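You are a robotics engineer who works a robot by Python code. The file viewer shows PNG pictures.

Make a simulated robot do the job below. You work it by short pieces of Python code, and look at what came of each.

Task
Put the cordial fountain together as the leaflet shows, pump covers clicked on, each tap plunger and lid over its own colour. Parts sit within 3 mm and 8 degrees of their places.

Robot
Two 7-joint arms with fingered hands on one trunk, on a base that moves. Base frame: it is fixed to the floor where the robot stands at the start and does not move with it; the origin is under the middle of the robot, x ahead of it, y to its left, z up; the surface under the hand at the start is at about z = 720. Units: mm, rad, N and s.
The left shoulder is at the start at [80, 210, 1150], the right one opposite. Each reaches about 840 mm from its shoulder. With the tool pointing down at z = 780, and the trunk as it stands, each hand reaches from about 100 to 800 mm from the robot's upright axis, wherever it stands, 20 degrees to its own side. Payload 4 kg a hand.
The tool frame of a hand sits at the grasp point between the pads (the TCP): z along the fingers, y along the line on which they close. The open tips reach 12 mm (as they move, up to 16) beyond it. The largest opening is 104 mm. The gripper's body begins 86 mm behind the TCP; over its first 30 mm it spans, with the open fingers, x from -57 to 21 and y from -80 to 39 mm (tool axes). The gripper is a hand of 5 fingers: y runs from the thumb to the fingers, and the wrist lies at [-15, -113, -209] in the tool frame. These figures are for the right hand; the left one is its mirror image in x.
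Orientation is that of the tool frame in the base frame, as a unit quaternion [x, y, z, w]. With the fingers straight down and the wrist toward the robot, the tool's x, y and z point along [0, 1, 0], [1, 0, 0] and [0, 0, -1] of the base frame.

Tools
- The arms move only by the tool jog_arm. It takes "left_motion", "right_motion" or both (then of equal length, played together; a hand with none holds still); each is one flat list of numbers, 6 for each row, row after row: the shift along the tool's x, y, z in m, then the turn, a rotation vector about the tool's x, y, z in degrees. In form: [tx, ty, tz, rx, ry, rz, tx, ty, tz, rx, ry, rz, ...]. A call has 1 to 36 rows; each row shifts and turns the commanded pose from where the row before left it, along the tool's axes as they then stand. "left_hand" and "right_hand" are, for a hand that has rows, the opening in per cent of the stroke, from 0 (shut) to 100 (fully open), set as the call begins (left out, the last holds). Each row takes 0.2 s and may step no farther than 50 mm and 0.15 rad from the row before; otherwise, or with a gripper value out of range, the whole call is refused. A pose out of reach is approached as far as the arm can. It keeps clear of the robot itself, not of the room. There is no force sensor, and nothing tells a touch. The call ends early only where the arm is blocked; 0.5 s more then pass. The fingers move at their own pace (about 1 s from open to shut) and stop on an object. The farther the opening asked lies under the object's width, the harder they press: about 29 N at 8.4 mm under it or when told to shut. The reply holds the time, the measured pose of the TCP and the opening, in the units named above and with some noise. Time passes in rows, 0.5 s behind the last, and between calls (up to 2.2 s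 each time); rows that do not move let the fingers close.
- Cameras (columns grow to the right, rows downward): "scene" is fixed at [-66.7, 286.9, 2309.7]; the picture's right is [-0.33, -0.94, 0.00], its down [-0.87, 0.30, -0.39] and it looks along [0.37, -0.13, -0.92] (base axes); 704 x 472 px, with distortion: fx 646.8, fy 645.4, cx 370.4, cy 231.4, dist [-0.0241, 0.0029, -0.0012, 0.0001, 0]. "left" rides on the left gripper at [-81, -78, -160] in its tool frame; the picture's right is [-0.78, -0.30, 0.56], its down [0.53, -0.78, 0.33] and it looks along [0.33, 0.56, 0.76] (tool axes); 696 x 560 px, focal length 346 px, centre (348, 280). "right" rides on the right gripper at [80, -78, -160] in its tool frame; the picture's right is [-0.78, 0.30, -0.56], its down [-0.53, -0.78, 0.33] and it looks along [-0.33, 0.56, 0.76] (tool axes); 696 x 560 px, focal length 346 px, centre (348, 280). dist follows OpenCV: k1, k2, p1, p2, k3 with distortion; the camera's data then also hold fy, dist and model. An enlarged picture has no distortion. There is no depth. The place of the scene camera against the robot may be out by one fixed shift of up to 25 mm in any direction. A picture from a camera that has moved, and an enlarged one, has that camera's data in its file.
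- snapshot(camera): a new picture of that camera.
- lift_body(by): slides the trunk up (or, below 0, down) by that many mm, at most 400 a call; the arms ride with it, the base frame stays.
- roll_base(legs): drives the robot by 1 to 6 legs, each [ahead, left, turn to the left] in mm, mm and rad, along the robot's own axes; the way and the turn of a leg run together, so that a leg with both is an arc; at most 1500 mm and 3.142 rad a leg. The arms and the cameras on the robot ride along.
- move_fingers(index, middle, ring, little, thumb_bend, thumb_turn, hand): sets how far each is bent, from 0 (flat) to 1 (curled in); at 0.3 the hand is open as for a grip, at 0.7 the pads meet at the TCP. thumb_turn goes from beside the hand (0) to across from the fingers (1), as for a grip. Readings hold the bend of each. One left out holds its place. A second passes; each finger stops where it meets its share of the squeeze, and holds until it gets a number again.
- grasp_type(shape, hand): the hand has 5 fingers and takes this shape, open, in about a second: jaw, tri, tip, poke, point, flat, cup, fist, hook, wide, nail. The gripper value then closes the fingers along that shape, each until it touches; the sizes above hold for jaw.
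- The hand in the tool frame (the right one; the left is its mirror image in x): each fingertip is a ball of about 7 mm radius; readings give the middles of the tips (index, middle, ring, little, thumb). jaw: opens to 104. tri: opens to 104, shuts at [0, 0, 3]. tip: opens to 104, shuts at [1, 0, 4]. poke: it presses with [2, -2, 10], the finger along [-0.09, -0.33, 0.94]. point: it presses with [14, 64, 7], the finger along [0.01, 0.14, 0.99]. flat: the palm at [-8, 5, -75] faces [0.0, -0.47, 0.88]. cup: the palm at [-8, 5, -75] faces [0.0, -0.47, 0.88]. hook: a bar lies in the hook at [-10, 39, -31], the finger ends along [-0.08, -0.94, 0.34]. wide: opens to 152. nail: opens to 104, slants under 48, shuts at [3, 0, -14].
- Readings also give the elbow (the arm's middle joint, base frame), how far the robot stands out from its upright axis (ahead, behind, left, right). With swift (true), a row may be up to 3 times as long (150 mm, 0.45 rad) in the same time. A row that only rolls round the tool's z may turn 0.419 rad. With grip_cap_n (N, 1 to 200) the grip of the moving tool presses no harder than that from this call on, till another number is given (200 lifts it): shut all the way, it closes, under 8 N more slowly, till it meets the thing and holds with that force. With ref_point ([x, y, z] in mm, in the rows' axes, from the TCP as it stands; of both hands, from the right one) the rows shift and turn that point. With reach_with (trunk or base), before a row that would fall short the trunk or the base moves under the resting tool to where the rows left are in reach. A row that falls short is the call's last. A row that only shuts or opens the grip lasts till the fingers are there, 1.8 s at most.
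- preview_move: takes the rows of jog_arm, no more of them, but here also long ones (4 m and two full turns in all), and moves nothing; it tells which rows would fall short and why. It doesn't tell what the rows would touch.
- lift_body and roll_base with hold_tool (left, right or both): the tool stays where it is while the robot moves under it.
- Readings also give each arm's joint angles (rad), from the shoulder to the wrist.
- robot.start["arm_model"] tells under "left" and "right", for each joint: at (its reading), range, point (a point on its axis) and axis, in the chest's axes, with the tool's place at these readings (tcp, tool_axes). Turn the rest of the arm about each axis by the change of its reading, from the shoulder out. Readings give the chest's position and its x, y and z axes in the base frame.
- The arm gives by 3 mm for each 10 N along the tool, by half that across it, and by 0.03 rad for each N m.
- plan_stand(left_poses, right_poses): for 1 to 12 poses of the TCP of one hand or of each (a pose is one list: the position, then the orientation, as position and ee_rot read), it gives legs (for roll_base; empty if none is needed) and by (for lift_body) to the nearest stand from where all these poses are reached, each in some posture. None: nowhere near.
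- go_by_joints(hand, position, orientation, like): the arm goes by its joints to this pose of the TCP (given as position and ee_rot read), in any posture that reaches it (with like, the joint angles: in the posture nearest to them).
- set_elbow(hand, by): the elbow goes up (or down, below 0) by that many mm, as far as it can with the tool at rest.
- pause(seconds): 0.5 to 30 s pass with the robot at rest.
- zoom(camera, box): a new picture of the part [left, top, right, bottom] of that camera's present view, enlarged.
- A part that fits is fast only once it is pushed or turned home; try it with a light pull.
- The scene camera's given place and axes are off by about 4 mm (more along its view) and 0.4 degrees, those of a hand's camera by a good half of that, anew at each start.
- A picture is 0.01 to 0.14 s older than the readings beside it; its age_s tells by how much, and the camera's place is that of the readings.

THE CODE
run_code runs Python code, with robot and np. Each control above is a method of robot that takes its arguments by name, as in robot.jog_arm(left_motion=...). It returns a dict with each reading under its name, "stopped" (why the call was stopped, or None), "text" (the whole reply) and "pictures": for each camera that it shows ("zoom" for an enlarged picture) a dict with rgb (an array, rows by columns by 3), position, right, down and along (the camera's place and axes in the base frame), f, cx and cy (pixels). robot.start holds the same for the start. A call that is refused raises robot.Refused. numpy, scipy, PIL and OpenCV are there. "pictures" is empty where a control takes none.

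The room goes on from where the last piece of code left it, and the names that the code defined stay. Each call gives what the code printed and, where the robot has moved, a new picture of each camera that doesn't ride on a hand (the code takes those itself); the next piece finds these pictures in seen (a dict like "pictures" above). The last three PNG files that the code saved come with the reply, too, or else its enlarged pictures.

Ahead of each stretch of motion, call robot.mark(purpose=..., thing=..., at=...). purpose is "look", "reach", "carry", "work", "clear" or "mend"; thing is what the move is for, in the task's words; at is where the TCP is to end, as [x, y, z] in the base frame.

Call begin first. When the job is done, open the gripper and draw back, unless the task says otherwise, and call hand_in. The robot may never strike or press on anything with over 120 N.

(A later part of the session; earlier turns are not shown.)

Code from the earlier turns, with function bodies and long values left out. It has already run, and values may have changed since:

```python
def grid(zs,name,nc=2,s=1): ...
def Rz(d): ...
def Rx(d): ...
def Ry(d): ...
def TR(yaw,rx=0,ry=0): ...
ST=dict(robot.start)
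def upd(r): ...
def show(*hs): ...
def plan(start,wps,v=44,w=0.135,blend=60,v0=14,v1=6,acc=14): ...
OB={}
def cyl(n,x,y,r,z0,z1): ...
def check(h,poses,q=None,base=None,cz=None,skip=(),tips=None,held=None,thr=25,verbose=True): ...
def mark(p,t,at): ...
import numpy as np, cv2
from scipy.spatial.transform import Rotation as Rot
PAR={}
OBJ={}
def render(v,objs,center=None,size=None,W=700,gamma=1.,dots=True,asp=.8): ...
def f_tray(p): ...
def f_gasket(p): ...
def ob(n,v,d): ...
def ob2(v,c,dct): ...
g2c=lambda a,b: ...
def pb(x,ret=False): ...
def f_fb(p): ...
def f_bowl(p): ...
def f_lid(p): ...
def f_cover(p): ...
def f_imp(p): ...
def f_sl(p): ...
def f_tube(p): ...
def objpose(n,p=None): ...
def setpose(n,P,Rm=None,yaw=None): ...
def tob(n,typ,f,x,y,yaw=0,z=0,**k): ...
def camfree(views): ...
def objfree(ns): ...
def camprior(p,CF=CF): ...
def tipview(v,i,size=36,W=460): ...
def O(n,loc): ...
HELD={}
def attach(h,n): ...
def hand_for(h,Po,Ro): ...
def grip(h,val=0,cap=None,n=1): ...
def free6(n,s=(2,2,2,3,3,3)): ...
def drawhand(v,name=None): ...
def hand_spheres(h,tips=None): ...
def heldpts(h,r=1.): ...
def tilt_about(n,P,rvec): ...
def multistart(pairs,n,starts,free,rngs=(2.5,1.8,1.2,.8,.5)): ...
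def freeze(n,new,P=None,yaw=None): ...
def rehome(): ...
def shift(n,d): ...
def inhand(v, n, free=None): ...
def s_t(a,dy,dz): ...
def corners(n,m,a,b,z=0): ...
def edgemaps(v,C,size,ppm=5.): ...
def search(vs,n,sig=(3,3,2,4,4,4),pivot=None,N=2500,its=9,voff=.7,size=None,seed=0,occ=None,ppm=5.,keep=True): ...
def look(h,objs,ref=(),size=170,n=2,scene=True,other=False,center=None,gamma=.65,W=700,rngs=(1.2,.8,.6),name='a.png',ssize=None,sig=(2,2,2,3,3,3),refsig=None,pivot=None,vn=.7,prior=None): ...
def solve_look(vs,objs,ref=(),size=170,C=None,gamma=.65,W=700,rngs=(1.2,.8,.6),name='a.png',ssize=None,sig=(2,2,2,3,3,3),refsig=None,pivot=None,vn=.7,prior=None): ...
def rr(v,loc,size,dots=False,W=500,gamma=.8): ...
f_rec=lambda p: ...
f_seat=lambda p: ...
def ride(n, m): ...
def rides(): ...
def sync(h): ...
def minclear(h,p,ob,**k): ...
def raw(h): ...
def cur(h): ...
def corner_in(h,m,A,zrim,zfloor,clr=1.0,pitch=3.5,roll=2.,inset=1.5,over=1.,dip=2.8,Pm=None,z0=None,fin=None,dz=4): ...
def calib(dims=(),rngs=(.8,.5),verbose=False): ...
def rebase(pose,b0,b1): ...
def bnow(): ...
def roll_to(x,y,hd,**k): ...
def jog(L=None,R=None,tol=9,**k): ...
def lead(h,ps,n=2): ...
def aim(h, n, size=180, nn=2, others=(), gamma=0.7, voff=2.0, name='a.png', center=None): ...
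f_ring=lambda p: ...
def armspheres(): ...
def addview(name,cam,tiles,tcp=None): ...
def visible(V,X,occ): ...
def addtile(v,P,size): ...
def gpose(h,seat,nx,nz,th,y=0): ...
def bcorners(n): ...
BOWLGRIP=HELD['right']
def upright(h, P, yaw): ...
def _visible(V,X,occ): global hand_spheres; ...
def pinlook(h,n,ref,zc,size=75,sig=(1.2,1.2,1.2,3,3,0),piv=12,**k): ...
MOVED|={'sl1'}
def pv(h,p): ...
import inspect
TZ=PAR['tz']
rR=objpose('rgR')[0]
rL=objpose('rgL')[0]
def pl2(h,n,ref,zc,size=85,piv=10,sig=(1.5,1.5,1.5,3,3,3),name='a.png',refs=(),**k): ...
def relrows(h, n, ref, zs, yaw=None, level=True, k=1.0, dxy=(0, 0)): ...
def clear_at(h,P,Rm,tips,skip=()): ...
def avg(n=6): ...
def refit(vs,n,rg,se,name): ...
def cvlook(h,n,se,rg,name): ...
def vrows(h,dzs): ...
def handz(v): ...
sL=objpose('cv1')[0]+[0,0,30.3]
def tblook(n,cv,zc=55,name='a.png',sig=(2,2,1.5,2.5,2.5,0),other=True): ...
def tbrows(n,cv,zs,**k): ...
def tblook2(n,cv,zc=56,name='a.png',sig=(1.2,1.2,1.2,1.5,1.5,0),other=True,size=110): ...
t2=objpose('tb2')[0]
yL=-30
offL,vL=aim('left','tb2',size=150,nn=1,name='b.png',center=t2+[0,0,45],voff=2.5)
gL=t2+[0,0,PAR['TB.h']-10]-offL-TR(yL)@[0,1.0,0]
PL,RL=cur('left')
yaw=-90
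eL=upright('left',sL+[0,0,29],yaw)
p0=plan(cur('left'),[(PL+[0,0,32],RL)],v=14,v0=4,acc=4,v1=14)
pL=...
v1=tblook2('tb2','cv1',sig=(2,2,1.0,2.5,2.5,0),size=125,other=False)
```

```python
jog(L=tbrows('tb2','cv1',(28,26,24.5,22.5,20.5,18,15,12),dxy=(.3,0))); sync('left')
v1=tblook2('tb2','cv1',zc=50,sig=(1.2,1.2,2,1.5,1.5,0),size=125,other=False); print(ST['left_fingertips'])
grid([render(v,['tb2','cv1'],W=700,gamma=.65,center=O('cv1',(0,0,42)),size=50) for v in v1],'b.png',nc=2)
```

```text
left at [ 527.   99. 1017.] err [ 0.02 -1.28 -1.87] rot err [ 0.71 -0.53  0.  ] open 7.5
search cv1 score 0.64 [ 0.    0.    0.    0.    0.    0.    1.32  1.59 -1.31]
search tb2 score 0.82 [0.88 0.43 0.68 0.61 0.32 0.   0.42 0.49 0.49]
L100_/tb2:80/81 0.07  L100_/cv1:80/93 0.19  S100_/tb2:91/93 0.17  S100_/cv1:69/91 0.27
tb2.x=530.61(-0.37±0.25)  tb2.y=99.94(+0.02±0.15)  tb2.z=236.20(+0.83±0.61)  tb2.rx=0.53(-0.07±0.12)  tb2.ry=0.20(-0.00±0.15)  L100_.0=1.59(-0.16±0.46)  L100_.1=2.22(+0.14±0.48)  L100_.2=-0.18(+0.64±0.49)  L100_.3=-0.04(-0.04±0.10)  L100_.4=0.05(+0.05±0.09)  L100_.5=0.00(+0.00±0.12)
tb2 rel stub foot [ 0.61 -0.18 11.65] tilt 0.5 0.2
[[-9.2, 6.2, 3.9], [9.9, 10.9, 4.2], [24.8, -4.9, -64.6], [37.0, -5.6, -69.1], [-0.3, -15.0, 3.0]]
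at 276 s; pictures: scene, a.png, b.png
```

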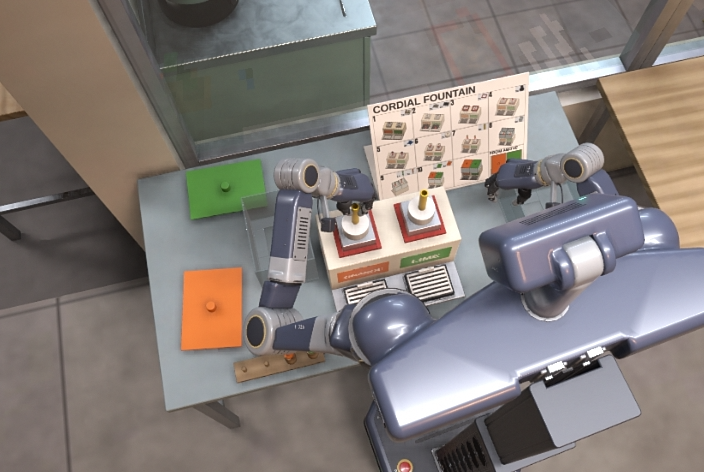

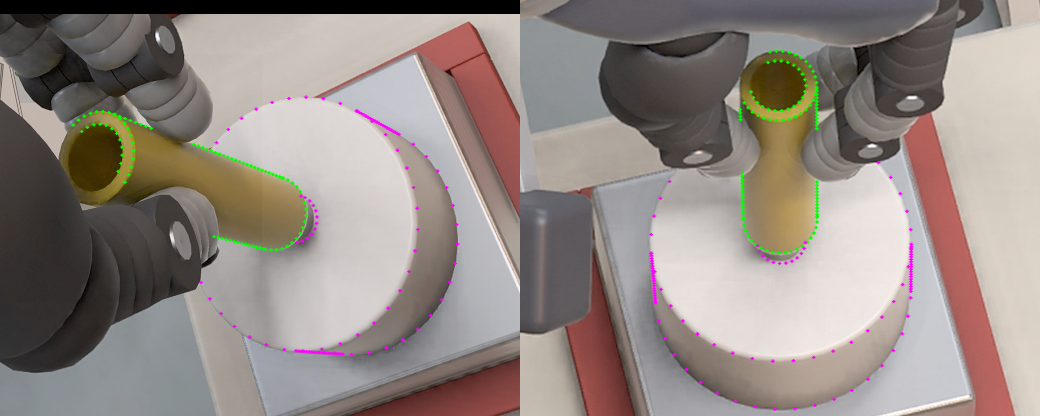

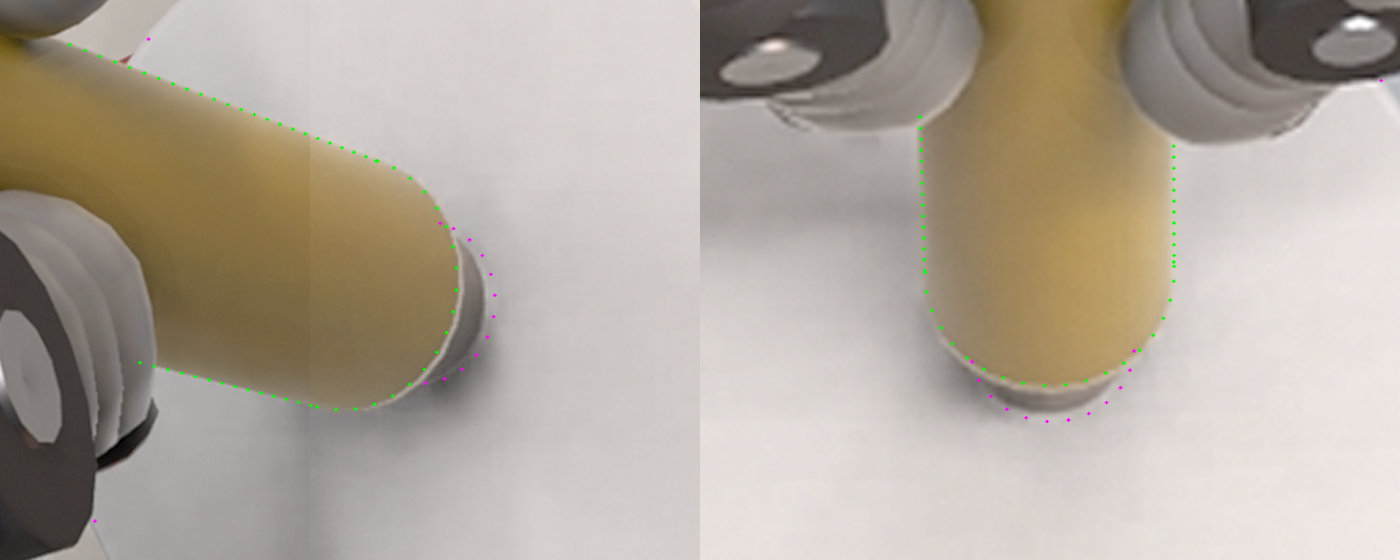

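```python
jog(L=tbrows('tb2','cv1',(8,4.5,2,0,-1),k=.6)); sync('left')
mark('clear','yellow tube',cur('left')[0]+[0,0,45])
grip('left',34); del HELD['left']
setpose('tb2',O('cv1',(0,0,31.2)),yaw=0)
v1=tblook2('tb2','cv1',zc=55,sig=(.8,.8,1.5,1.5,1.5,0),other=False,size=125); show('left')
cyl('tubeL',rL[0],rL[1],9,944,1020)
print(BOWLGRIP)
print([(k,round(v,2)) for k,v in PAR.items() if k.startswith(('BW','bw','GS','gs','fb','FB','LD','ld')) and '_0' not in k])
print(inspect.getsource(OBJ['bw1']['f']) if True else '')
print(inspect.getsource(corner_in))
```

```text
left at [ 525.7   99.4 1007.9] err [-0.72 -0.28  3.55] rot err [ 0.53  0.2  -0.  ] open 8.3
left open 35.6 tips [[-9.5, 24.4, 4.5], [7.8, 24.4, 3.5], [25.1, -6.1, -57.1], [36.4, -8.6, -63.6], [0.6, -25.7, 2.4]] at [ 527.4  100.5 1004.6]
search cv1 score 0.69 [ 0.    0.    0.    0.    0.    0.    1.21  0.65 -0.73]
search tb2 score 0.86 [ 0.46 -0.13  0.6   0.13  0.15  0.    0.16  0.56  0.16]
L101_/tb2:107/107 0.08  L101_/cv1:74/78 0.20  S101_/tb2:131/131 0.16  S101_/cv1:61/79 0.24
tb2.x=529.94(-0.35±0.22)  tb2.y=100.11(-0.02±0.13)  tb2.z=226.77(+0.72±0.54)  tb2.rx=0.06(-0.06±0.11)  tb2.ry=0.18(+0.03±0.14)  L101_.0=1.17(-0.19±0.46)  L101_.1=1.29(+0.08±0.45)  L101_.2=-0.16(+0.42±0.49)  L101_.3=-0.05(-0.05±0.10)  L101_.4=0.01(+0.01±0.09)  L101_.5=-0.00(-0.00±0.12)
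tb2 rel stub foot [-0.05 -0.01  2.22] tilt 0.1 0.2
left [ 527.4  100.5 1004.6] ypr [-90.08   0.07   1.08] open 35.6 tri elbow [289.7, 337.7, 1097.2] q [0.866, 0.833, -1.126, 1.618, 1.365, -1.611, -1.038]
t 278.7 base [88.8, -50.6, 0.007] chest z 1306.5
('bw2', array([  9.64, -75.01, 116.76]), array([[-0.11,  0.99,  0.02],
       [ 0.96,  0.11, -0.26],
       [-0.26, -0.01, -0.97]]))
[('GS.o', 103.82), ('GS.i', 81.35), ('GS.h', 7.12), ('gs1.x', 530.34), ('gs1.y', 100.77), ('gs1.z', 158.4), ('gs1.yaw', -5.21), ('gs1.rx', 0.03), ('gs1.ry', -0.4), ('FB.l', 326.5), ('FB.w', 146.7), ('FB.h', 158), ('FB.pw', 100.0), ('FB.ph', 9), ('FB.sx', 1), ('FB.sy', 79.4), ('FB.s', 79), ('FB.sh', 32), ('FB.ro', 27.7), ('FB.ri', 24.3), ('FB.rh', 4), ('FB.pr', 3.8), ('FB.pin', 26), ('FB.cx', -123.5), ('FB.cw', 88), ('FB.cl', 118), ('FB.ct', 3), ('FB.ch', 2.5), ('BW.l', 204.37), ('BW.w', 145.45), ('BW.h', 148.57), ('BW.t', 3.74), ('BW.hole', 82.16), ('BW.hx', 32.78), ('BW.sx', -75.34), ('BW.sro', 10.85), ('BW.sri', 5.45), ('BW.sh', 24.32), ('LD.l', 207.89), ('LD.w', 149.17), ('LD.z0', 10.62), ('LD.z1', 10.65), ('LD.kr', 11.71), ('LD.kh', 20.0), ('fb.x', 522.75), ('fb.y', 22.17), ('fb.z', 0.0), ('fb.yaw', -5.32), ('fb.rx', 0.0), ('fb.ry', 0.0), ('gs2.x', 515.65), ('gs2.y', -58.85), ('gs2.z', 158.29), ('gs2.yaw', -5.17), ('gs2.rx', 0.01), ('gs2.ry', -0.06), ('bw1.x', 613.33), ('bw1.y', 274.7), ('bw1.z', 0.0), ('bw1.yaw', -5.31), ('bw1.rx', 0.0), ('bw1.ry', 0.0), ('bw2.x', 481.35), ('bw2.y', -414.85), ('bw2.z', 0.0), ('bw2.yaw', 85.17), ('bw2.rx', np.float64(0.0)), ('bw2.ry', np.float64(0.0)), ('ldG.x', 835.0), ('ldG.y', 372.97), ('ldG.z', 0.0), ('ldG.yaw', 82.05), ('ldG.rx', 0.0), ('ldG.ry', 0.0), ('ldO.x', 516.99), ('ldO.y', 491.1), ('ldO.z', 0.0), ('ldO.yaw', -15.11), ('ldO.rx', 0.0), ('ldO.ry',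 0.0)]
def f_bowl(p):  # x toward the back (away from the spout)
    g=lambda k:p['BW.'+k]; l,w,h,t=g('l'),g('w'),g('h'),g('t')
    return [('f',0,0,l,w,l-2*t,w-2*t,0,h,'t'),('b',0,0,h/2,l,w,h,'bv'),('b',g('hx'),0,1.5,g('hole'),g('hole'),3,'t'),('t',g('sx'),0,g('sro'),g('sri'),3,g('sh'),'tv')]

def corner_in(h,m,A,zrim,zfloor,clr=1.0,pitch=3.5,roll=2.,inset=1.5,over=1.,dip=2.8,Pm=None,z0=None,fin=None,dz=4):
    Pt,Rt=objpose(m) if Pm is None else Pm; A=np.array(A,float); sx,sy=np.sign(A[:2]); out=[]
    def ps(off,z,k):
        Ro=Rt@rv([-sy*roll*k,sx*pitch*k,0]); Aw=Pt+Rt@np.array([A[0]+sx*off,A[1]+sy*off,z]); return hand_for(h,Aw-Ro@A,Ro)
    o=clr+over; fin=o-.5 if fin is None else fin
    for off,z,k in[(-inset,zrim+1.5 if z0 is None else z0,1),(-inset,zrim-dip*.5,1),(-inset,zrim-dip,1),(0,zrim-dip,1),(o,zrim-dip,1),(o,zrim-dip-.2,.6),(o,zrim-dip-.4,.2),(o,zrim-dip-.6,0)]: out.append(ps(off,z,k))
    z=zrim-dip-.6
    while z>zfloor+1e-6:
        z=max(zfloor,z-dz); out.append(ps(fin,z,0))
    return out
at 279 s; pictures: scene, a.png
```

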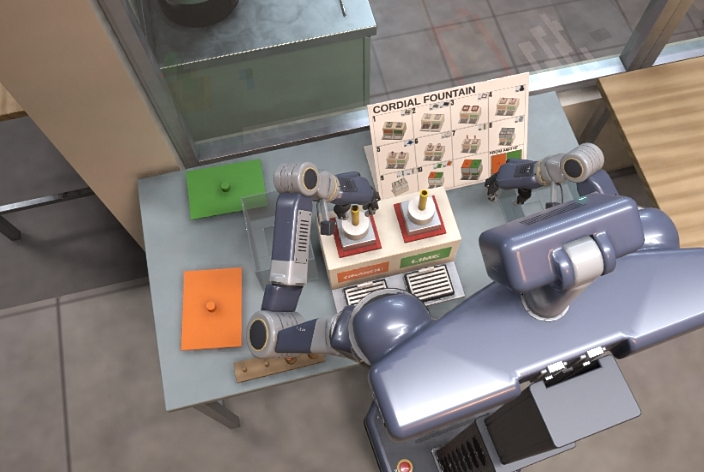

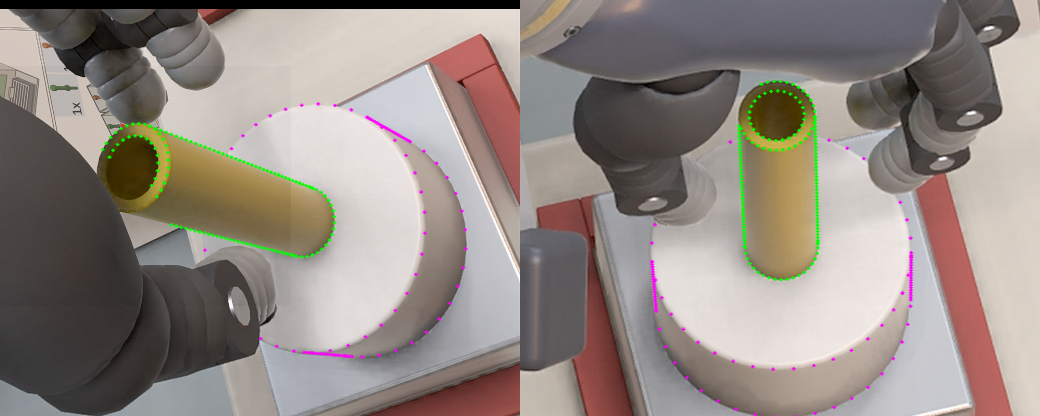

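```python
BY=-5.3
def bgrip(h,Po,yaw,pitch=15.,dx=1.5,dz=0):
    m=1 if h=='right' else -1
    return np.array(Po)+Rz(yaw)@[100.35+dx,0,93.6+dz],TR(yaw+6.5*m,pitch)
tipsJ={'right':[[6,27,4],[-11,27,4],[-27,28,0],[-42,28,-14],[0,-28,2]]}; tipsJ['left']=(np.array(tipsJ['right'])*[-1,1,1]).tolist()
b2=objpose('bw2')[0]; b1=objpose('bw1')[0]; y2=PAR['bw2.yaw']; y1=PAR['bw1.yaw']
fR=np.r_[rR[:2]-(Rz(BY)@[32.78,0,0])[:2],TZ+158.3+7.12]; fL=np.r_[rL[:2]-(Rz(BY)@[32.78,0,0])[:2],TZ+158.4+7.12]; print(fR,fL)
PR,RR=cur('right'); PL,RL=cur('left')
gR=bgrip('right',b2,y2,12); gL=bgrip('left',b1,y1,12)
pR=plan(cur('right'),[(gR[0]+[0,0,110],gR[1],30),gR]); pL=plan(cur('left'),[(PL+[0,0,48],RL,25),((640,200,1050),TR(-45,6),70),(gL[0]+[0,0,130],gL[1],40),gL])
qR=check('right',pR,tips=tipsJ['right'],skip=('bowl2',),thr=40); qL=check('left',pL,tips=tipsJ['left'],skip=('bowl1','tubeL'),thr=40); print(pv('right',pR),pv('left',pL))
def bowlpts(h,step=20):
    P,Rm=bgrip(h,(0,0,0),0); X=[]
    for z in(0,50,100,148.6):
        for x in np.linspace(-102.2,102.2,9):
            for y in(-72.7,72.7): X.append((x,y,z))
        for y in np.linspace(-72.7,72.7,7):
            for x in(-102.2,102.2): X.append((x,y,z))
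    X=(np.array(X)-P)@Rm; return np.c_[X,np.ones(len(X))]
for cz in(1456,):
    s=(gR[0]+[0,0,150],gR[1])
    p=plan(s,[(*bgrip('right',(485,-330,1000),70),80),(*bgrip('right',(483,-190,1040),20),80),(*bgrip('right',fR+[0,0,152],BY),25),bgrip('right',fR+[0,0,50],BY),bgrip('right',fR,BY)])
    q=qR
    for i in range(0,len(p),4): q=check('right',p[i:i+4],q=q,cz=cz,tips=tipsJ['right'],held=bowlpts('right'),skip=('bowl2',),thr=30)
    s=(gL[0]+[0,0,150],gL[1])
    p=plan(s,[(*bgrip('left',(590,285,1040),BY),80),(*bgrip('left',fL+[0,0,152],BY),25),bgrip('left',fL+[0,0,50],BY),bgrip('left',fL,BY)])
    q=qL
    for i in range(0,len(p),4): q=check('left',p[i:i+4],q=q,cz=cz,tips=tipsJ['left'],held=bowlpts('left'),skip=('bowl1',),thr=30)
```

```text
[482.84 -55.6  884.46] [497.45 103.44 884.56]
right 11 rows; ik err 0.1 q_end [ 1.23  0.71 -1.56  1.34  1.16 -1.35 -1.5 ] elbow [ 216. -449. 1077.] near {}
left 17 rows; ik err 0.1 q_end [ 0.51  0.93 -1.    0.53  0.93 -0.85 -0.34] elbow [ 361.  291. 1117.] near {}
every row is in reach every row is in reach
right 4 rows; ik err 0.0 q_end [ 1.05  0.79 -1.43  1.61  1.11 -1.46 -0.92] elbow [ 259. -454. 1242.] near {}
right 4 rows; ik err 0.0 q_end [ 0.79  0.85 -1.28  1.66  0.92 -1.47 -0.2 ] elbow [ 312. -431. 1251.] near {}
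right 4 rows; ik err 0.0 q_end [ 0.51  0.88 -1.2   1.61  0.68 -1.54  0.47] elbow [ 359. -387. 1258.] near {'held/tubeR': (16.3, 3, 13)}
right 4 rows; ik err 0.0 q_end [ 0.25  0.8  -1.22  1.4   0.44 -1.46  0.93] elbow [ 369. -330. 1241.] near {'held/tubeR': (18.3, 0, 13)}
right 4 rows; ik err 0.1 q_end [ 0.23  0.7  -1.28  1.21  0.36 -1.24  0.94] elbow [ 350. -322. 1222.] near {'hand/tubeR': (23.9, 1, 50), 'held/base': (5.2, 3, 11), 'held/seatR': (28.8, 3, 27), 'held/gasketR': (16.4, 3, 21)}
left 4 rows; ik err 0.1 q_end [ 0.69  1.01 -1.03  0.94  0.87 -1.21 -0.15] elbow [ 345.  332. 1286.] near {'held/base': (24.3, 0, 8)}
left 4 rows; ik err 0.1 q_end [ 0.7   0.92 -1.12  1.46  0.73 -1.48  0.28] elbow [ 333.  324. 1266.] near {'held/tubeL': (18.8, 3, 8)}
left 4 rows; ik err 0.0 q_end [ 0.66  0.7  -1.28  1.41  0.53 -1.27  0.38] elbow [ 303.  292. 1223.] near {'hand/tubeL': (26.2, 3, 51)}
left 3 rows; ik err 0.1 q_end [ 0.65  0.65 -1.31  1.29  0.5  -1.14  0.36] elbow [ 295.  283. 1213.] near {'hand/tubeL': (23.9, 0, 50), 'held/base': (5.3, 2, 6), 'held/seatL': (28.8, 2, 27), 'held/gasketL': (16.4, 2, 21)}
at 279 s; pictures: scene
```

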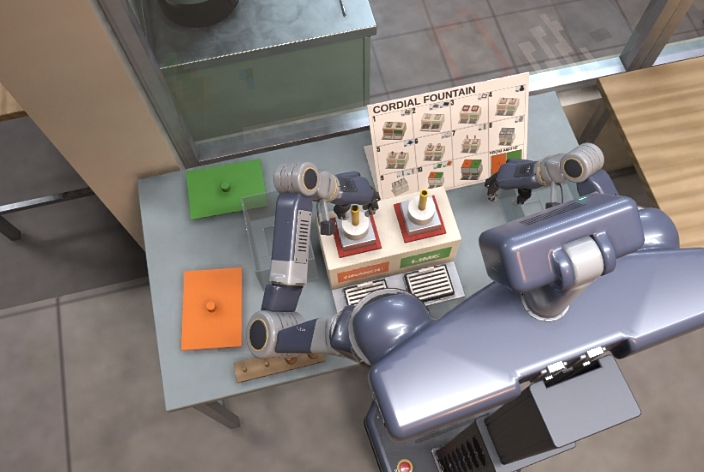

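```python
pR=plan(cur('right'),[(gR[0]+[0,0,105],gR[1])],v=20,w=.07); pL=plan(cur('left'),[(PL+[0,0,48],RL,25),((640,200,1050),TR(-45,6),70),(gL[0]+[0,0,140],gL[1],25),(gL[0]+[0,0,105],gL[1])])
mark('reach','bowls',gR[0])
jog(L=pL,R=pR,tol=12)
upd(robot.grasp_type(shape='jaw',hand='right')); upd(robot.grasp_type(shape='jaw',hand='left'))
show()
offR,vR=aim('right','bw2',size=330,nn=2,name='a.png',center=O('bw2',(40,0,100)),voff=2.); offL,vL=aim('left','bw1',size=330,nn=2,name='b.png',center=O('bw1',(40,0,100)),voff=2.)
print(offR,offL)
```

```text
left at [714.9 265.8 919.7] err [0.16 0.53 2.06] rot err [ 0.04 -0.09 -0.19] open 35.6
right at [ 489.  -311.2  916.3] err [-0.93  2.16 -1.34] rot err [-0.4   0.15 -0.19] open 31.3
left [714.9 265.8 919.7] ypr [-11.88  11.97   0.02] open 100.7 jaw elbow [353.6, 326.9, 1131.8] q [0.651, 0.998, -1.018, 0.88, 0.867, -1.133, -0.166]
right [ 489.  -311.3  916.3] ypr [91.62 12.14  0.06] open 103.2 jaw elbow [221.5, -474.2, 1103.8] q [1.237, 0.834, -1.456, 1.592, 1.25, -1.559, -1.3]
t 284.6 base [88.8, -50.6, 0.007] chest z 1306.8
search bw2 score 0.38 [-0.27 -0.32  0.38  0.    0.    0.  ]
R102_/bw2:347/406 0.21
R102_.0=0.36(+0.10±0.19)  R102_.1=0.77(+0.45±0.27)  R102_.2=-0.62(-0.24±0.19)  R102_.3=-0.10(-0.10±0.05)  R102_.4=0.03(+0.03±0.03)  R102_.5=0.07(+0.07±0.04)
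search bw1 score 0.44 [0.92 0.45 0.38 0.   0.   0.  ]
L103_/bw1:319/444 0.20
L103_.0=-0.75(+0.17±0.31)  L103_.1=-0.34(+0.11±0.20)  L103_.2=-0.29(+0.08±0.23)  L103_.3=-0.03(-0.03±0.04)  L103_.4=0.06(+0.06±0.06)  L103_.5=0.00(+0.00±0.04)
[ 0.36  0.77 -0.62] [-0.75 -0.34 -0.29]
at 285 s; pictures: scene, a.png, b.png
```

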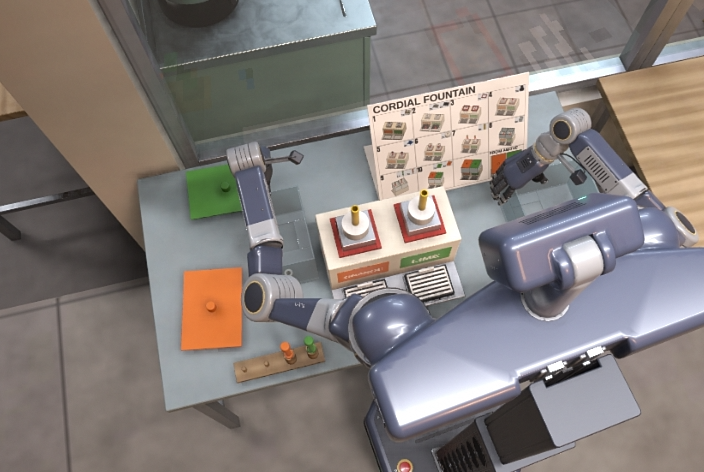

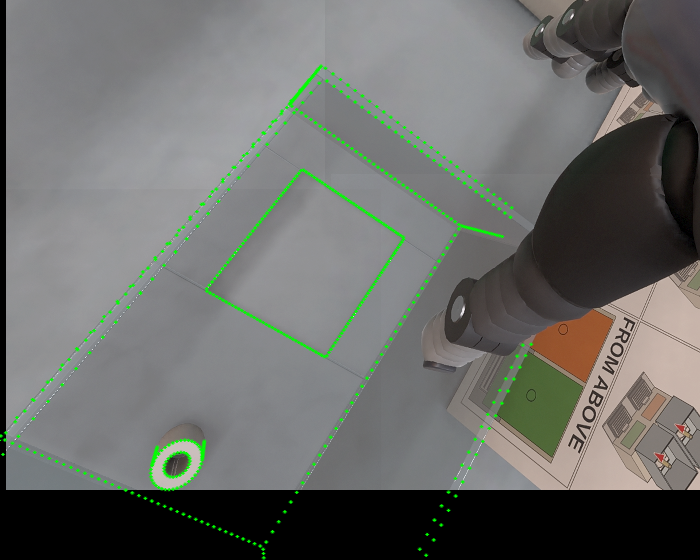

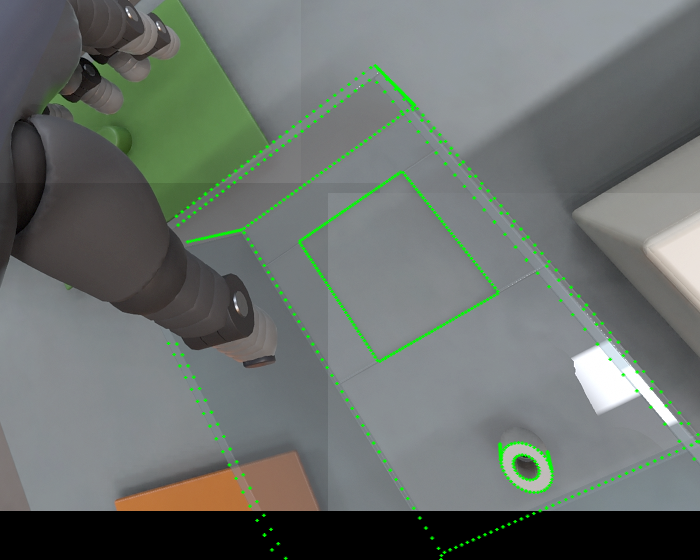

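```python
gR=(bgrip('right',b2,y2,12)[0]-offR,gR[1]); gL=(bgrip('left',b1,y1,12)[0]-offL,gL[1])
pR=plan(cur('right'),[gR],v=24,v0=10,v1=5); pL=plan(cur('left'),[gL],v=24,v0=10,v1=5)
jog(L=pL,R=pR,lh=48,rh=48)
upd(robot.jog_arm(right_motion=[0.]*6,left_motion=[0.]*6,right_hand=0,left_hand=0,grip_cap_n=200))
show(); print(ST['right_fingertips'],ST['left_fingertips'])
def bwlook(h,n,name,refs=(),sig=(2,2,2,2,3,2),scene=True,size=300,piv=None,**k):
    vs=look(h,[n],list(refs),size=size,n=2,scene=scene,sig=sig,name=name,center=O(n,(10,0,50)),ssize=300,pivot=O(n,(100,0,95)) if piv is None else piv,vn=k.pop('vn',.8),gamma=.75,W=760,**k)
    attach(h,n); t,r=HELD[h][1:]; print(n,objpose(n)[0],[round(PAR[n+'.'+k],2) for k in('yaw','rx','ry')],'tcp in bowl',-r.T@t,'pitch',round(np.degrees(np.arcsin(-r[1,2])),1),'dyaw',round(np.degrees(np.arctan2(r[1,1],r[1,0])),1),'roll',round(np.degrees(np.arcsin(r[0,2])),1)); return vs
v1=bwlook('right','bw2','a.png',sig=(2,2,1,1,1.5,2)); v2=bwlook('left','bw1','b.png',sig=(2,2,1,1,1.5,2))
```

```text
left at [713.6 265.7 811.5] err [-1.89  0.09 -1.44] rot err [ 0.01 -0.03 -0.07] open 50.0
right at [ 490.5 -314.1  814.3] err [0.93 0.03 1.04] rot err [-0.14  0.05 -0.07] open 49.5
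left [712.7 264.6 812.6] ypr [-11.85  12.    -0.01] open 0.0 jaw elbow [358.0, 293.7, 1112.3] q [0.524, 0.918, -1.009, 0.55, 0.925, -0.848, -0.33]
right [ 490.3 -315.3  814.8] ypr [91.62 12.14  0.1 ] open 0.1 jaw elbow [213.0, -446.1, 1077.0] q [1.243, 0.702, -1.557, 1.342, 1.159, -1.36, -1.51]
t 288.7 base [88.8, -50.6, 0.007] chest z 1306.3
[[5.1, 7.8, 4.2], [-11.4, 7.0, 3.9], [-26.5, 4.5, 0.6], [-43.1, 4.9, -11.9], [0.0, -6.1, 2.9]] [[-4.4, 5.4, 4.0], [11.6, 5.0, 3.5], [27.7, 2.2, 1.2], [43.4, 1.2, -12.1], [-0.2, -8.9, 3.2]]
search bw2 score 0.53 [-0.67  0.12 -0.01  0.57  0.51  0.28 -0.53  0.42  0.17]
R104_/bw2:177/256 0.20  S104_/bw2:5/6 0.04
bw2.x=480.12(-0.21±0.37)  bw2.y=-414.07(-0.24±0.88)  bw2.z=-0.33(+0.59±0.61)  bw2.rx=0.62(+0.06±0.14)  bw2.ry=0.49(-0.02±0.11)  bw2.yaw=85.24(-0.21±0.14)  R104_.0=-0.32(+0.22±0.57)  R104_.1=0.44(+0.02±0.75)  R104_.2=-0.12(-0.30±0.62)  R104_.3=0.01(+0.01±0.11)  R104_.4=-0.02(-0.02±0.10)  R104_.5=0.01(+0.01±0.12)
bw2 [ 480.12 -414.07  718.71] [85.24, 0.62, 0.49] tcp in bowl [100.25  -1.04  95.09] pitch 12.8 dyaw 6.3 roll -0.4
search bw1 score 0.46 [-1.3   0.55  0.57  0.11 -0.06  0.17 -0.35  0.41 -0.05]
L105_/bw1:206/266 0.14  S105_/bw1:233/335 0.22
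bw1.x=611.89(-0.20±0.35)  bw1.y=275.21(+0.06±0.09)  bw1.z=0.84(+0.35±0.50)  bw1.rx=0.14(+0.03±0.04)  bw1.ry=-0.04(+0.02±0.09)  bw1.yaw=-5.18(-0.03±0.04)  L105_.0=-0.54(-0.20±0.35)  L105_.1=0.27(-0.14±0.20)  L105_.2=0.09(+0.14±0.50)  L105_.3=0.04(+0.04±0.06)  L105_.4=-0.00(-0.00±0.09)  L105_.5=0.02(+0.02±0.07)
bw1 [611.89 275.21 719.89] [-5.18, 0.14, -0.04] tcp in bowl [101.41  -1.25  92.67] pitch 12.0 dyaw -6.7 roll -0.2
at 289 s; pictures: scene, a.png, b.png
```

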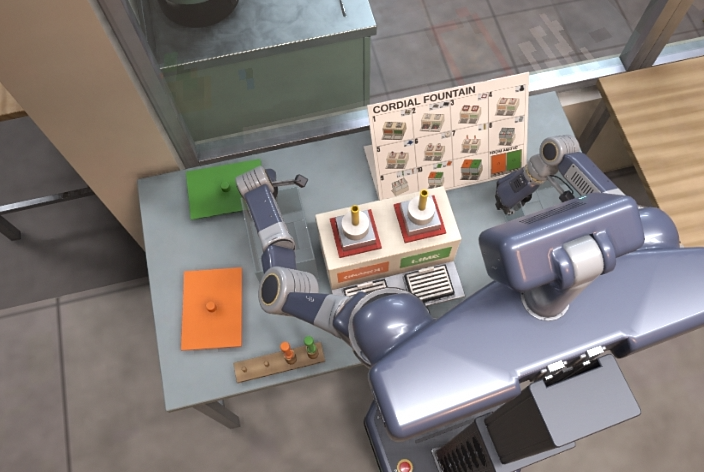

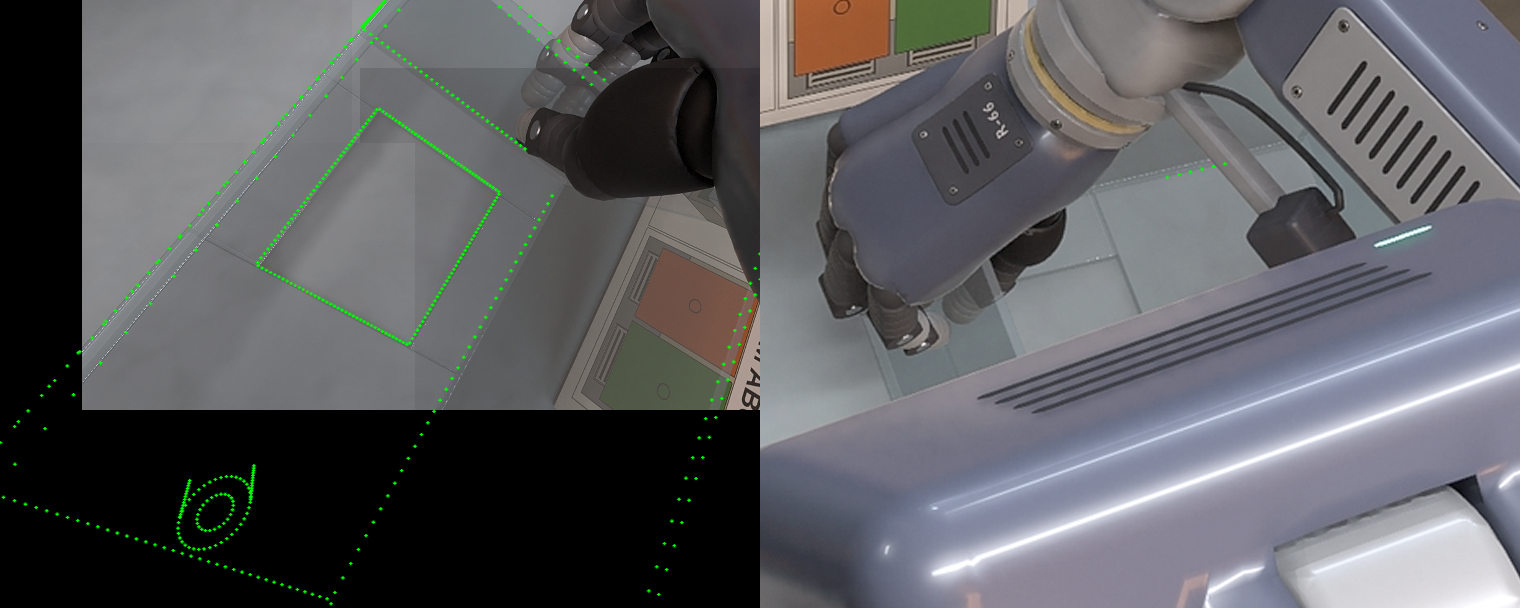

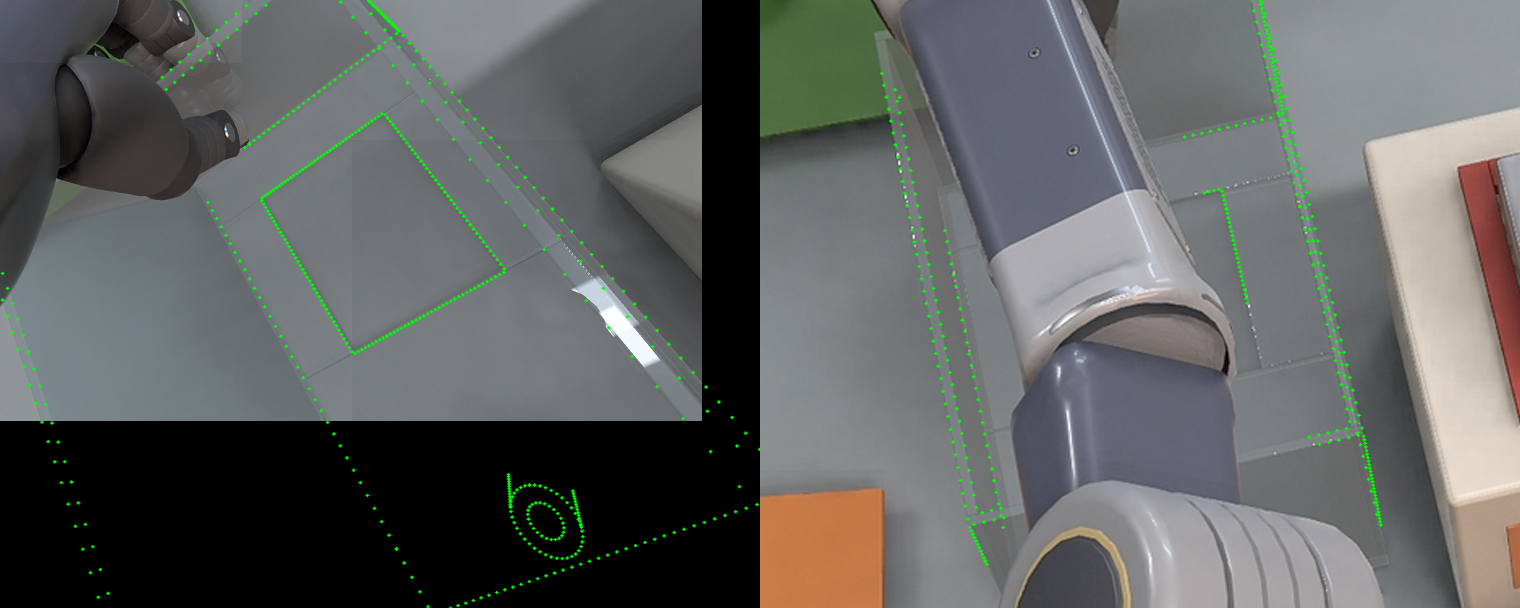

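```python
for n in('bw1','bw2'):
    if n not in MOVED: MOVED.add(n) if isinstance(MOVED,set) else MOVED.append(n)
OB.pop('bowl1',None); OB.pop('bowl2',None)
PR,RR=cur('right'); PL,RL=cur('left')
fs=[(1.5,.3),(4,.7),(8,1),(15,1),(24,1),(35,1)]
pR=[(PR+[0,0,z],RR@Rx(3*k)) for z,k in fs]; pL=[(PL+[0,max(0,z-8)*.4,z],RL@Rx(3*k)) for z,k in fs]
mark('carry','bowls',bgrip('right',fR,BY)[0])
jog(L=pL,R=pR); sync('right'); sync('left')
for n in('bw1','bw2'):
    P,Rm=objpose(n); piv=O(n,(100,0,95)); Rn=Rm@Ry(-3); setpose(n,piv-Rn@[100,0,95],Rn)
v1=bwlook('right','bw2','a.png',sig=(2,2,1.5,1.5,2.5,2),scene=False); v2=bwlook('left','bw1','b.png',sig=(2,2,1.5,1.5,2.5,2))
print(ST['right_fingertips'],ST['left_fingertips'])
```

```text
left at [714.  275.7 847. ] err [ 1.3  0.3 -0.6] rot err [-0.07  0.03 -0.01] open 0.0
right at [ 490.1 -314.5  849.6] err [-0.2  0.8 -0.2] rot err [0.19 0.02 0.12] open 0.1
search bw2 score 0.30 [ 0.16 -0.07 -0.4   1.13  0.47 -3.87]
R106_/bw2:206/246 0.18
bw2.x=473.35(+0.02±0.08)  bw2.y=-410.62(-0.10±0.08)  bw2.z=31.92(-0.20±0.16)  bw2.rx=1.75(-0.08±0.07)  bw2.ry=0.52(-0.03±0.05)  bw2.yaw=81.25(-0.15±0.08)
bw2 [ 473.35 -410.62  750.96] [81.25, 1.75, 0.52] tcp in bowl [100.36  -0.61  95.81] pitch 16.8 dyaw 10.3 roll -0.4
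search bw1 score 0.46 [-0.54 -0.78  0.32 -0.1  -1.16  2.77  0.35 -0.23  0.03]
L107_/bw1:205/263 0.14  S107_/bw1:257/338 0.18
bw1.x=614.34(-0.09±0.33)  bw1.y=281.21(+0.08±0.07)  bw1.z=33.65(+0.05±0.54)  bw1.rx=0.46(+0.07±0.03)  bw1.ry=-1.11(+0.12±0.08)  bw1.yaw=-2.44(-0.02±0.04)  L107_.0=0.46(+0.11±0.35)  L107_.1=-0.19(+0.04±0.20)  L107_.2=0.38(+0.35±0.53)  L107_.3=-0.05(-0.05±0.05)  L107_.4=0.01(+0.01±0.08)  L107_.5=0.04(+0.04±0.07)
bw1 [614.34 281.21 752.69] [-2.44, 0.46, -1.11] tcp in bowl [101.58  -0.45  92.4 ] pitch 16.0 dyaw -9.6 roll -0.7
[[7.3, 9.3, 4.2], [-9.5, 8.1, 4.4], [-28.2, 2.7, -0.2], [-43.1, 4.9, -11.9], [2.3, -4.7, 2.7]] [[-7.3, 7.4, 5.2], [11.6, 5.0, 3.5], [27.9, 0.9, -0.6], [43.4, 1.2, -12.1], [-1.9, -8.4, 2.8]]
at 291 s; pictures: scene, a.png, b.png
```

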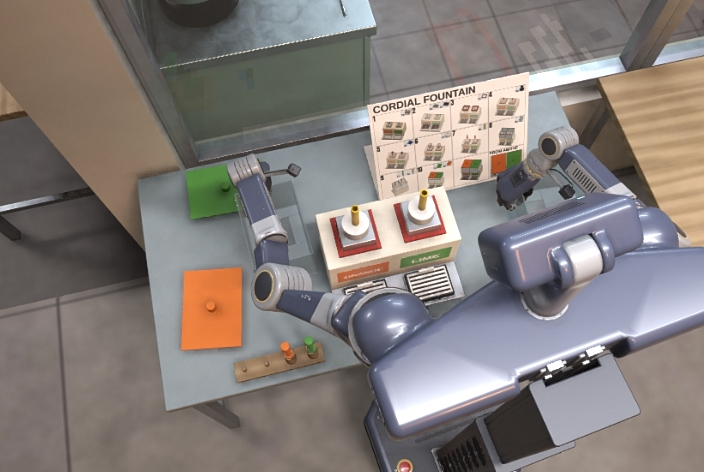

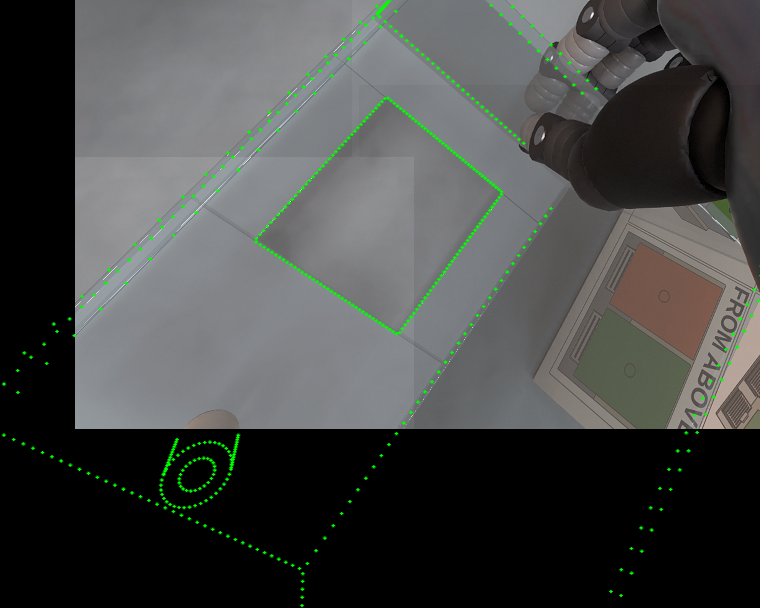

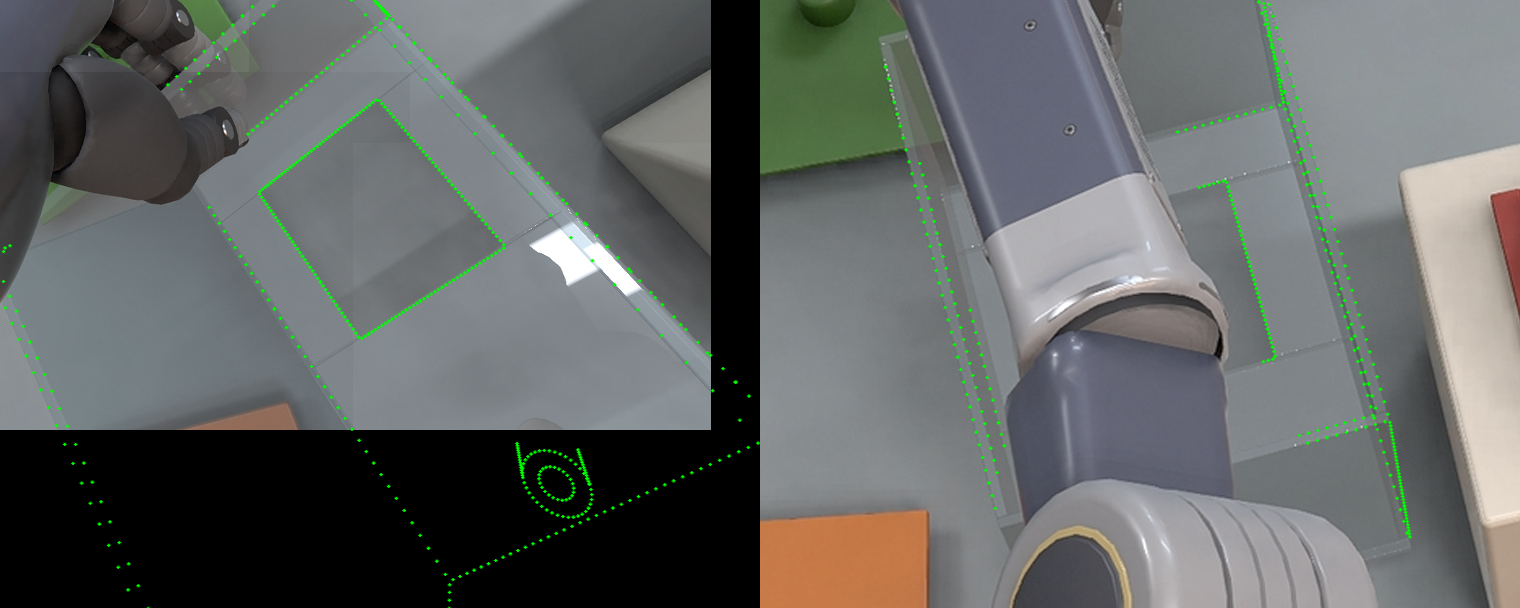

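```python
upd(robot.lift_body(by=150)); sync('right'); sync('left'); show()
v1=bwlook('right','bw2','a.png',sig=(1.5,1.5,1.5,1,1.5,2),scene=False); v2=bwlook('left','bw1','b.png',sig=(1.5,1.5,1.5,1,1.5,2))
print(ST['right_fingertips'],ST['left_fingertips'])
def hb(h,Po,yaw): return hand_for(h,Po,Rz(yaw))
P0=objpose('bw2')[0]
pR=plan(cur('right'),[(*hb('right',(478,-350,1000),70),80),(*hb('right',(483,-215,1042),20),80),(*hb('right',fR+[0,0,158],BY),25),hb('right',fR+[0,0,110],BY)],v=36,w=.11,v0=8,acc=9)
check('right',pR,held=heldpts('right'),thr=30); print(pv('right',pR))
```

```text
left [715.3 277.6 996.7] ypr [-11.86  15.01  -0.04] open 0.0 jaw elbow [366.0, 303.7, 1276.8] q [0.546, 0.984, -1.019, 0.593, 0.927, -0.983, -0.295]
right [ 490.4 -315.   998.5] ypr [91.67 15.07  0.1 ] open 0.1 jaw elbow [216.6, -458.7, 1234.9] q [1.248, 0.757, -1.567, 1.475, 1.134, -1.419, -1.381]
t 293.9 base [88.8, -50.6, 0.007] chest z 1455.2
search bw2 score 0.27 [ 0.54  0.47  0.1   0.89 -1.5  -3.53]
R108_/bw2:243/264 0.19
bw2.x=471.15(+0.21±0.07)  bw2.y=-408.26(-0.22±0.07)  bw2.z=178.32(-0.67±0.15)  bw2.rx=2.40(-0.22±0.06)  bw2.ry=-1.18(-0.07±0.05)  bw2.yaw=77.56(-0.19±0.07)
bw2 [ 471.15 -408.26  897.36] [77.56, 2.4, -1.18] tcp in bowl [99.71  0.2  96.72] pitch 17.4 dyaw 14.5 roll 1.4
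search bw1 score 0.43 [ 0.4  -2.23 -0.93 -0.03 -0.56  0.31  0.05  0.83  0.48]
L109_/bw1:206/265 0.13  S109_/bw1:218/293 0.21
bw1.x=616.67(-0.28±0.40)  bw1.y=280.23(-0.08±0.09)  bw1.z=181.19(-0.28±0.55)  bw1.rx=0.41(-0.02±0.04)  bw1.ry=-1.73(-0.07±0.09)  bw1.yaw=-2.14(-0.01±0.05)  L109_.0=-0.67(-0.72±0.38)  L109_.1=0.62(-0.21±0.20)  L109_.2=0.54(+0.06±0.53)  L109_.3=-0.01(-0.01±0.05)  L109_.4=-0.09(-0.09±0.09)  L109_.5=-0.06(-0.06±0.07)
bw1 [616.67 280.23 900.24] [-2.14, 0.41, -1.73] tcp in bowl [101.5    1.84  93.46] pitch 16.6 dyaw -9.9 roll -0.8
[[4.5, 10.0, 4.2], [-10.1, 6.9, 4.4], [-27.1, 2.3, -0.1], [-43.1, 4.9, -11.9], [1.0, -5.0, 3.2]] [[-5.5, 6.9, 5.1], [11.6, 5.0, 3.5], [27.9, 0.9, -0.6], [43.4, 1.2, -12.1], [-0.6, -7.6, 3.6]]
right 20 rows; ik err 0.1 q_end [ 0.29  0.88 -1.22  1.44  0.6  -1.5   0.8 ] elbow [ 384. -340. 1257.] near {'held/tubeR': (20.2, 14, 210)}
every row is in reach
at 294 s; pictures: scene, a.png, b.png
```

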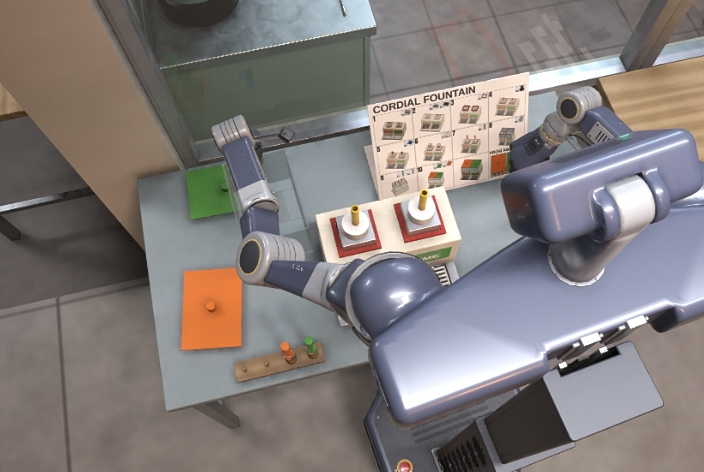

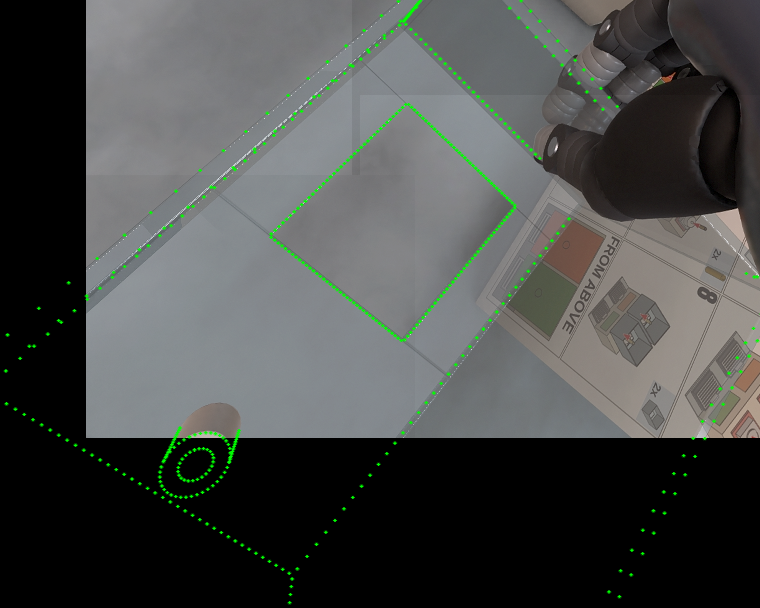

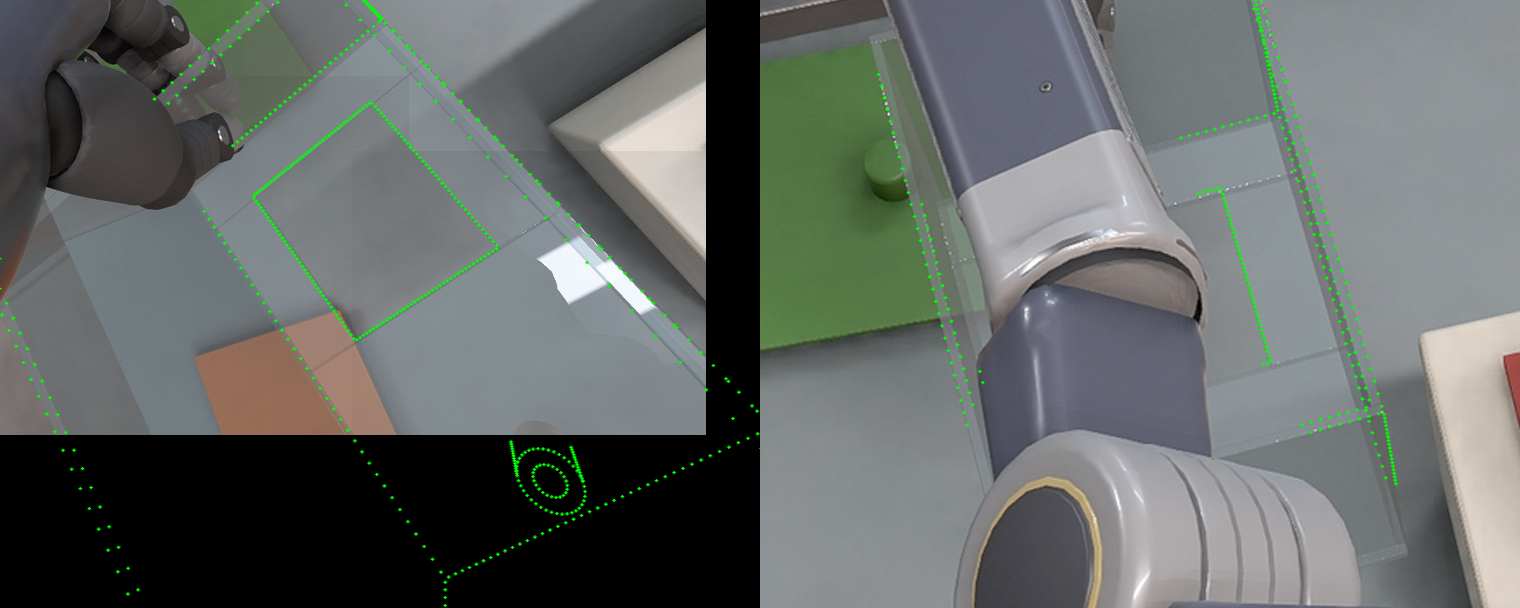

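```python
jog(R=pR,tol=12); sync('right'); show('right')
v1=bwlook('right','bw2','a.png',sig=(3,3,1.5,1.5,1.5,3),refs=['seR','cv2'],vn=1.2)
def holerel(n,se):
    Ps,Rs=objpose(se); d=Rs.T@(O(n,(32.78,0,0))-Ps); Rb=Rs.T@objpose(n)[1]
    e=Rot.from_matrix(Rb).as_euler('xyz',degrees=True)
    print(n,'hole in seat frame',d-[0,0,35],'(z over seat top) rot xyz',e); return d,e
holerel('bw2','seR'); print(ST['right_fingertips'])
```

```text
right at [ 580.9  -63.8 1091.7] err [-1.24  0.81  0.52] rot err [-0.28 -0.43  0.11] open 0.2
right [ 580.9  -63.8 1091.7] ypr [ 9.18 17.3   1.29] open 0.2 jaw elbow [377.4, -335.2, 1253.8] q [0.286, 0.862, -1.208, 1.449, 0.572, -1.501, 0.791]
t 299.1 base [88.8, -50.6, 0.007] chest z 1455.5
search seR score 0.48 [ 0.    0.    0.    0.    0.    0.   -0.01 -0.12  1.06]
search cv2 score 0.66 [ 0.    0.    0.    0.    0.    0.    0.06  0.28 -2.43]
search bw2 score 0.36 [ 1.47 -0.96  0.16 -0.42  0.    2.74 -0.28 -0.31  0.22]
R110_/bw2:219/258 0.22  R110_/seR:79/125 0.25  R110_/cv2:45/54 0.37  S110_/bw2:332/467 0.21  S110_/seR:45/105 0.30  S110_/cv2:53/88 0.29
bw2.x=483.08(+0.06±0.10)  bw2.y=-61.57(-0.14±0.09)  bw2.z=275.88(+0.10±0.25)  bw2.rx=-0.55(-0.05±0.03)  bw2.ry=-0.35(-0.19±0.04)  bw2.yaw=-2.47(+0.05±0.04)  R110_.0=0.39(+0.61±0.29)  R110_.1=0.87(+1.03±0.18)  R110_.2=-0.02(+1.14±0.29)  R110_.3=-0.16(-0.16±0.04)  R110_.4=0.05(+0.05±0.05)  R110_.5=-0.09(-0.09±0.07)
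bw2 [483.08 -61.57 994.92] [-2.47, -0.55, -0.35] tcp in bowl [98.46  1.09 96.15] pitch 17.6 dyaw 11.8 roll 1.8
bw2 hole in seat frame [ 0.52 -4.33 82.11] (z over seat top) rot xyz [-0.54 -0.37  2.83]
[[5.3, 9.2, 2.4], [-12.2, 7.2, 2.7], [-27.7, 3.4, 0.6], [-43.1, 4.9, -11.9], [-1.1, -4.4, 2.2]]
at 299 s; pictures: scene, a.png
```

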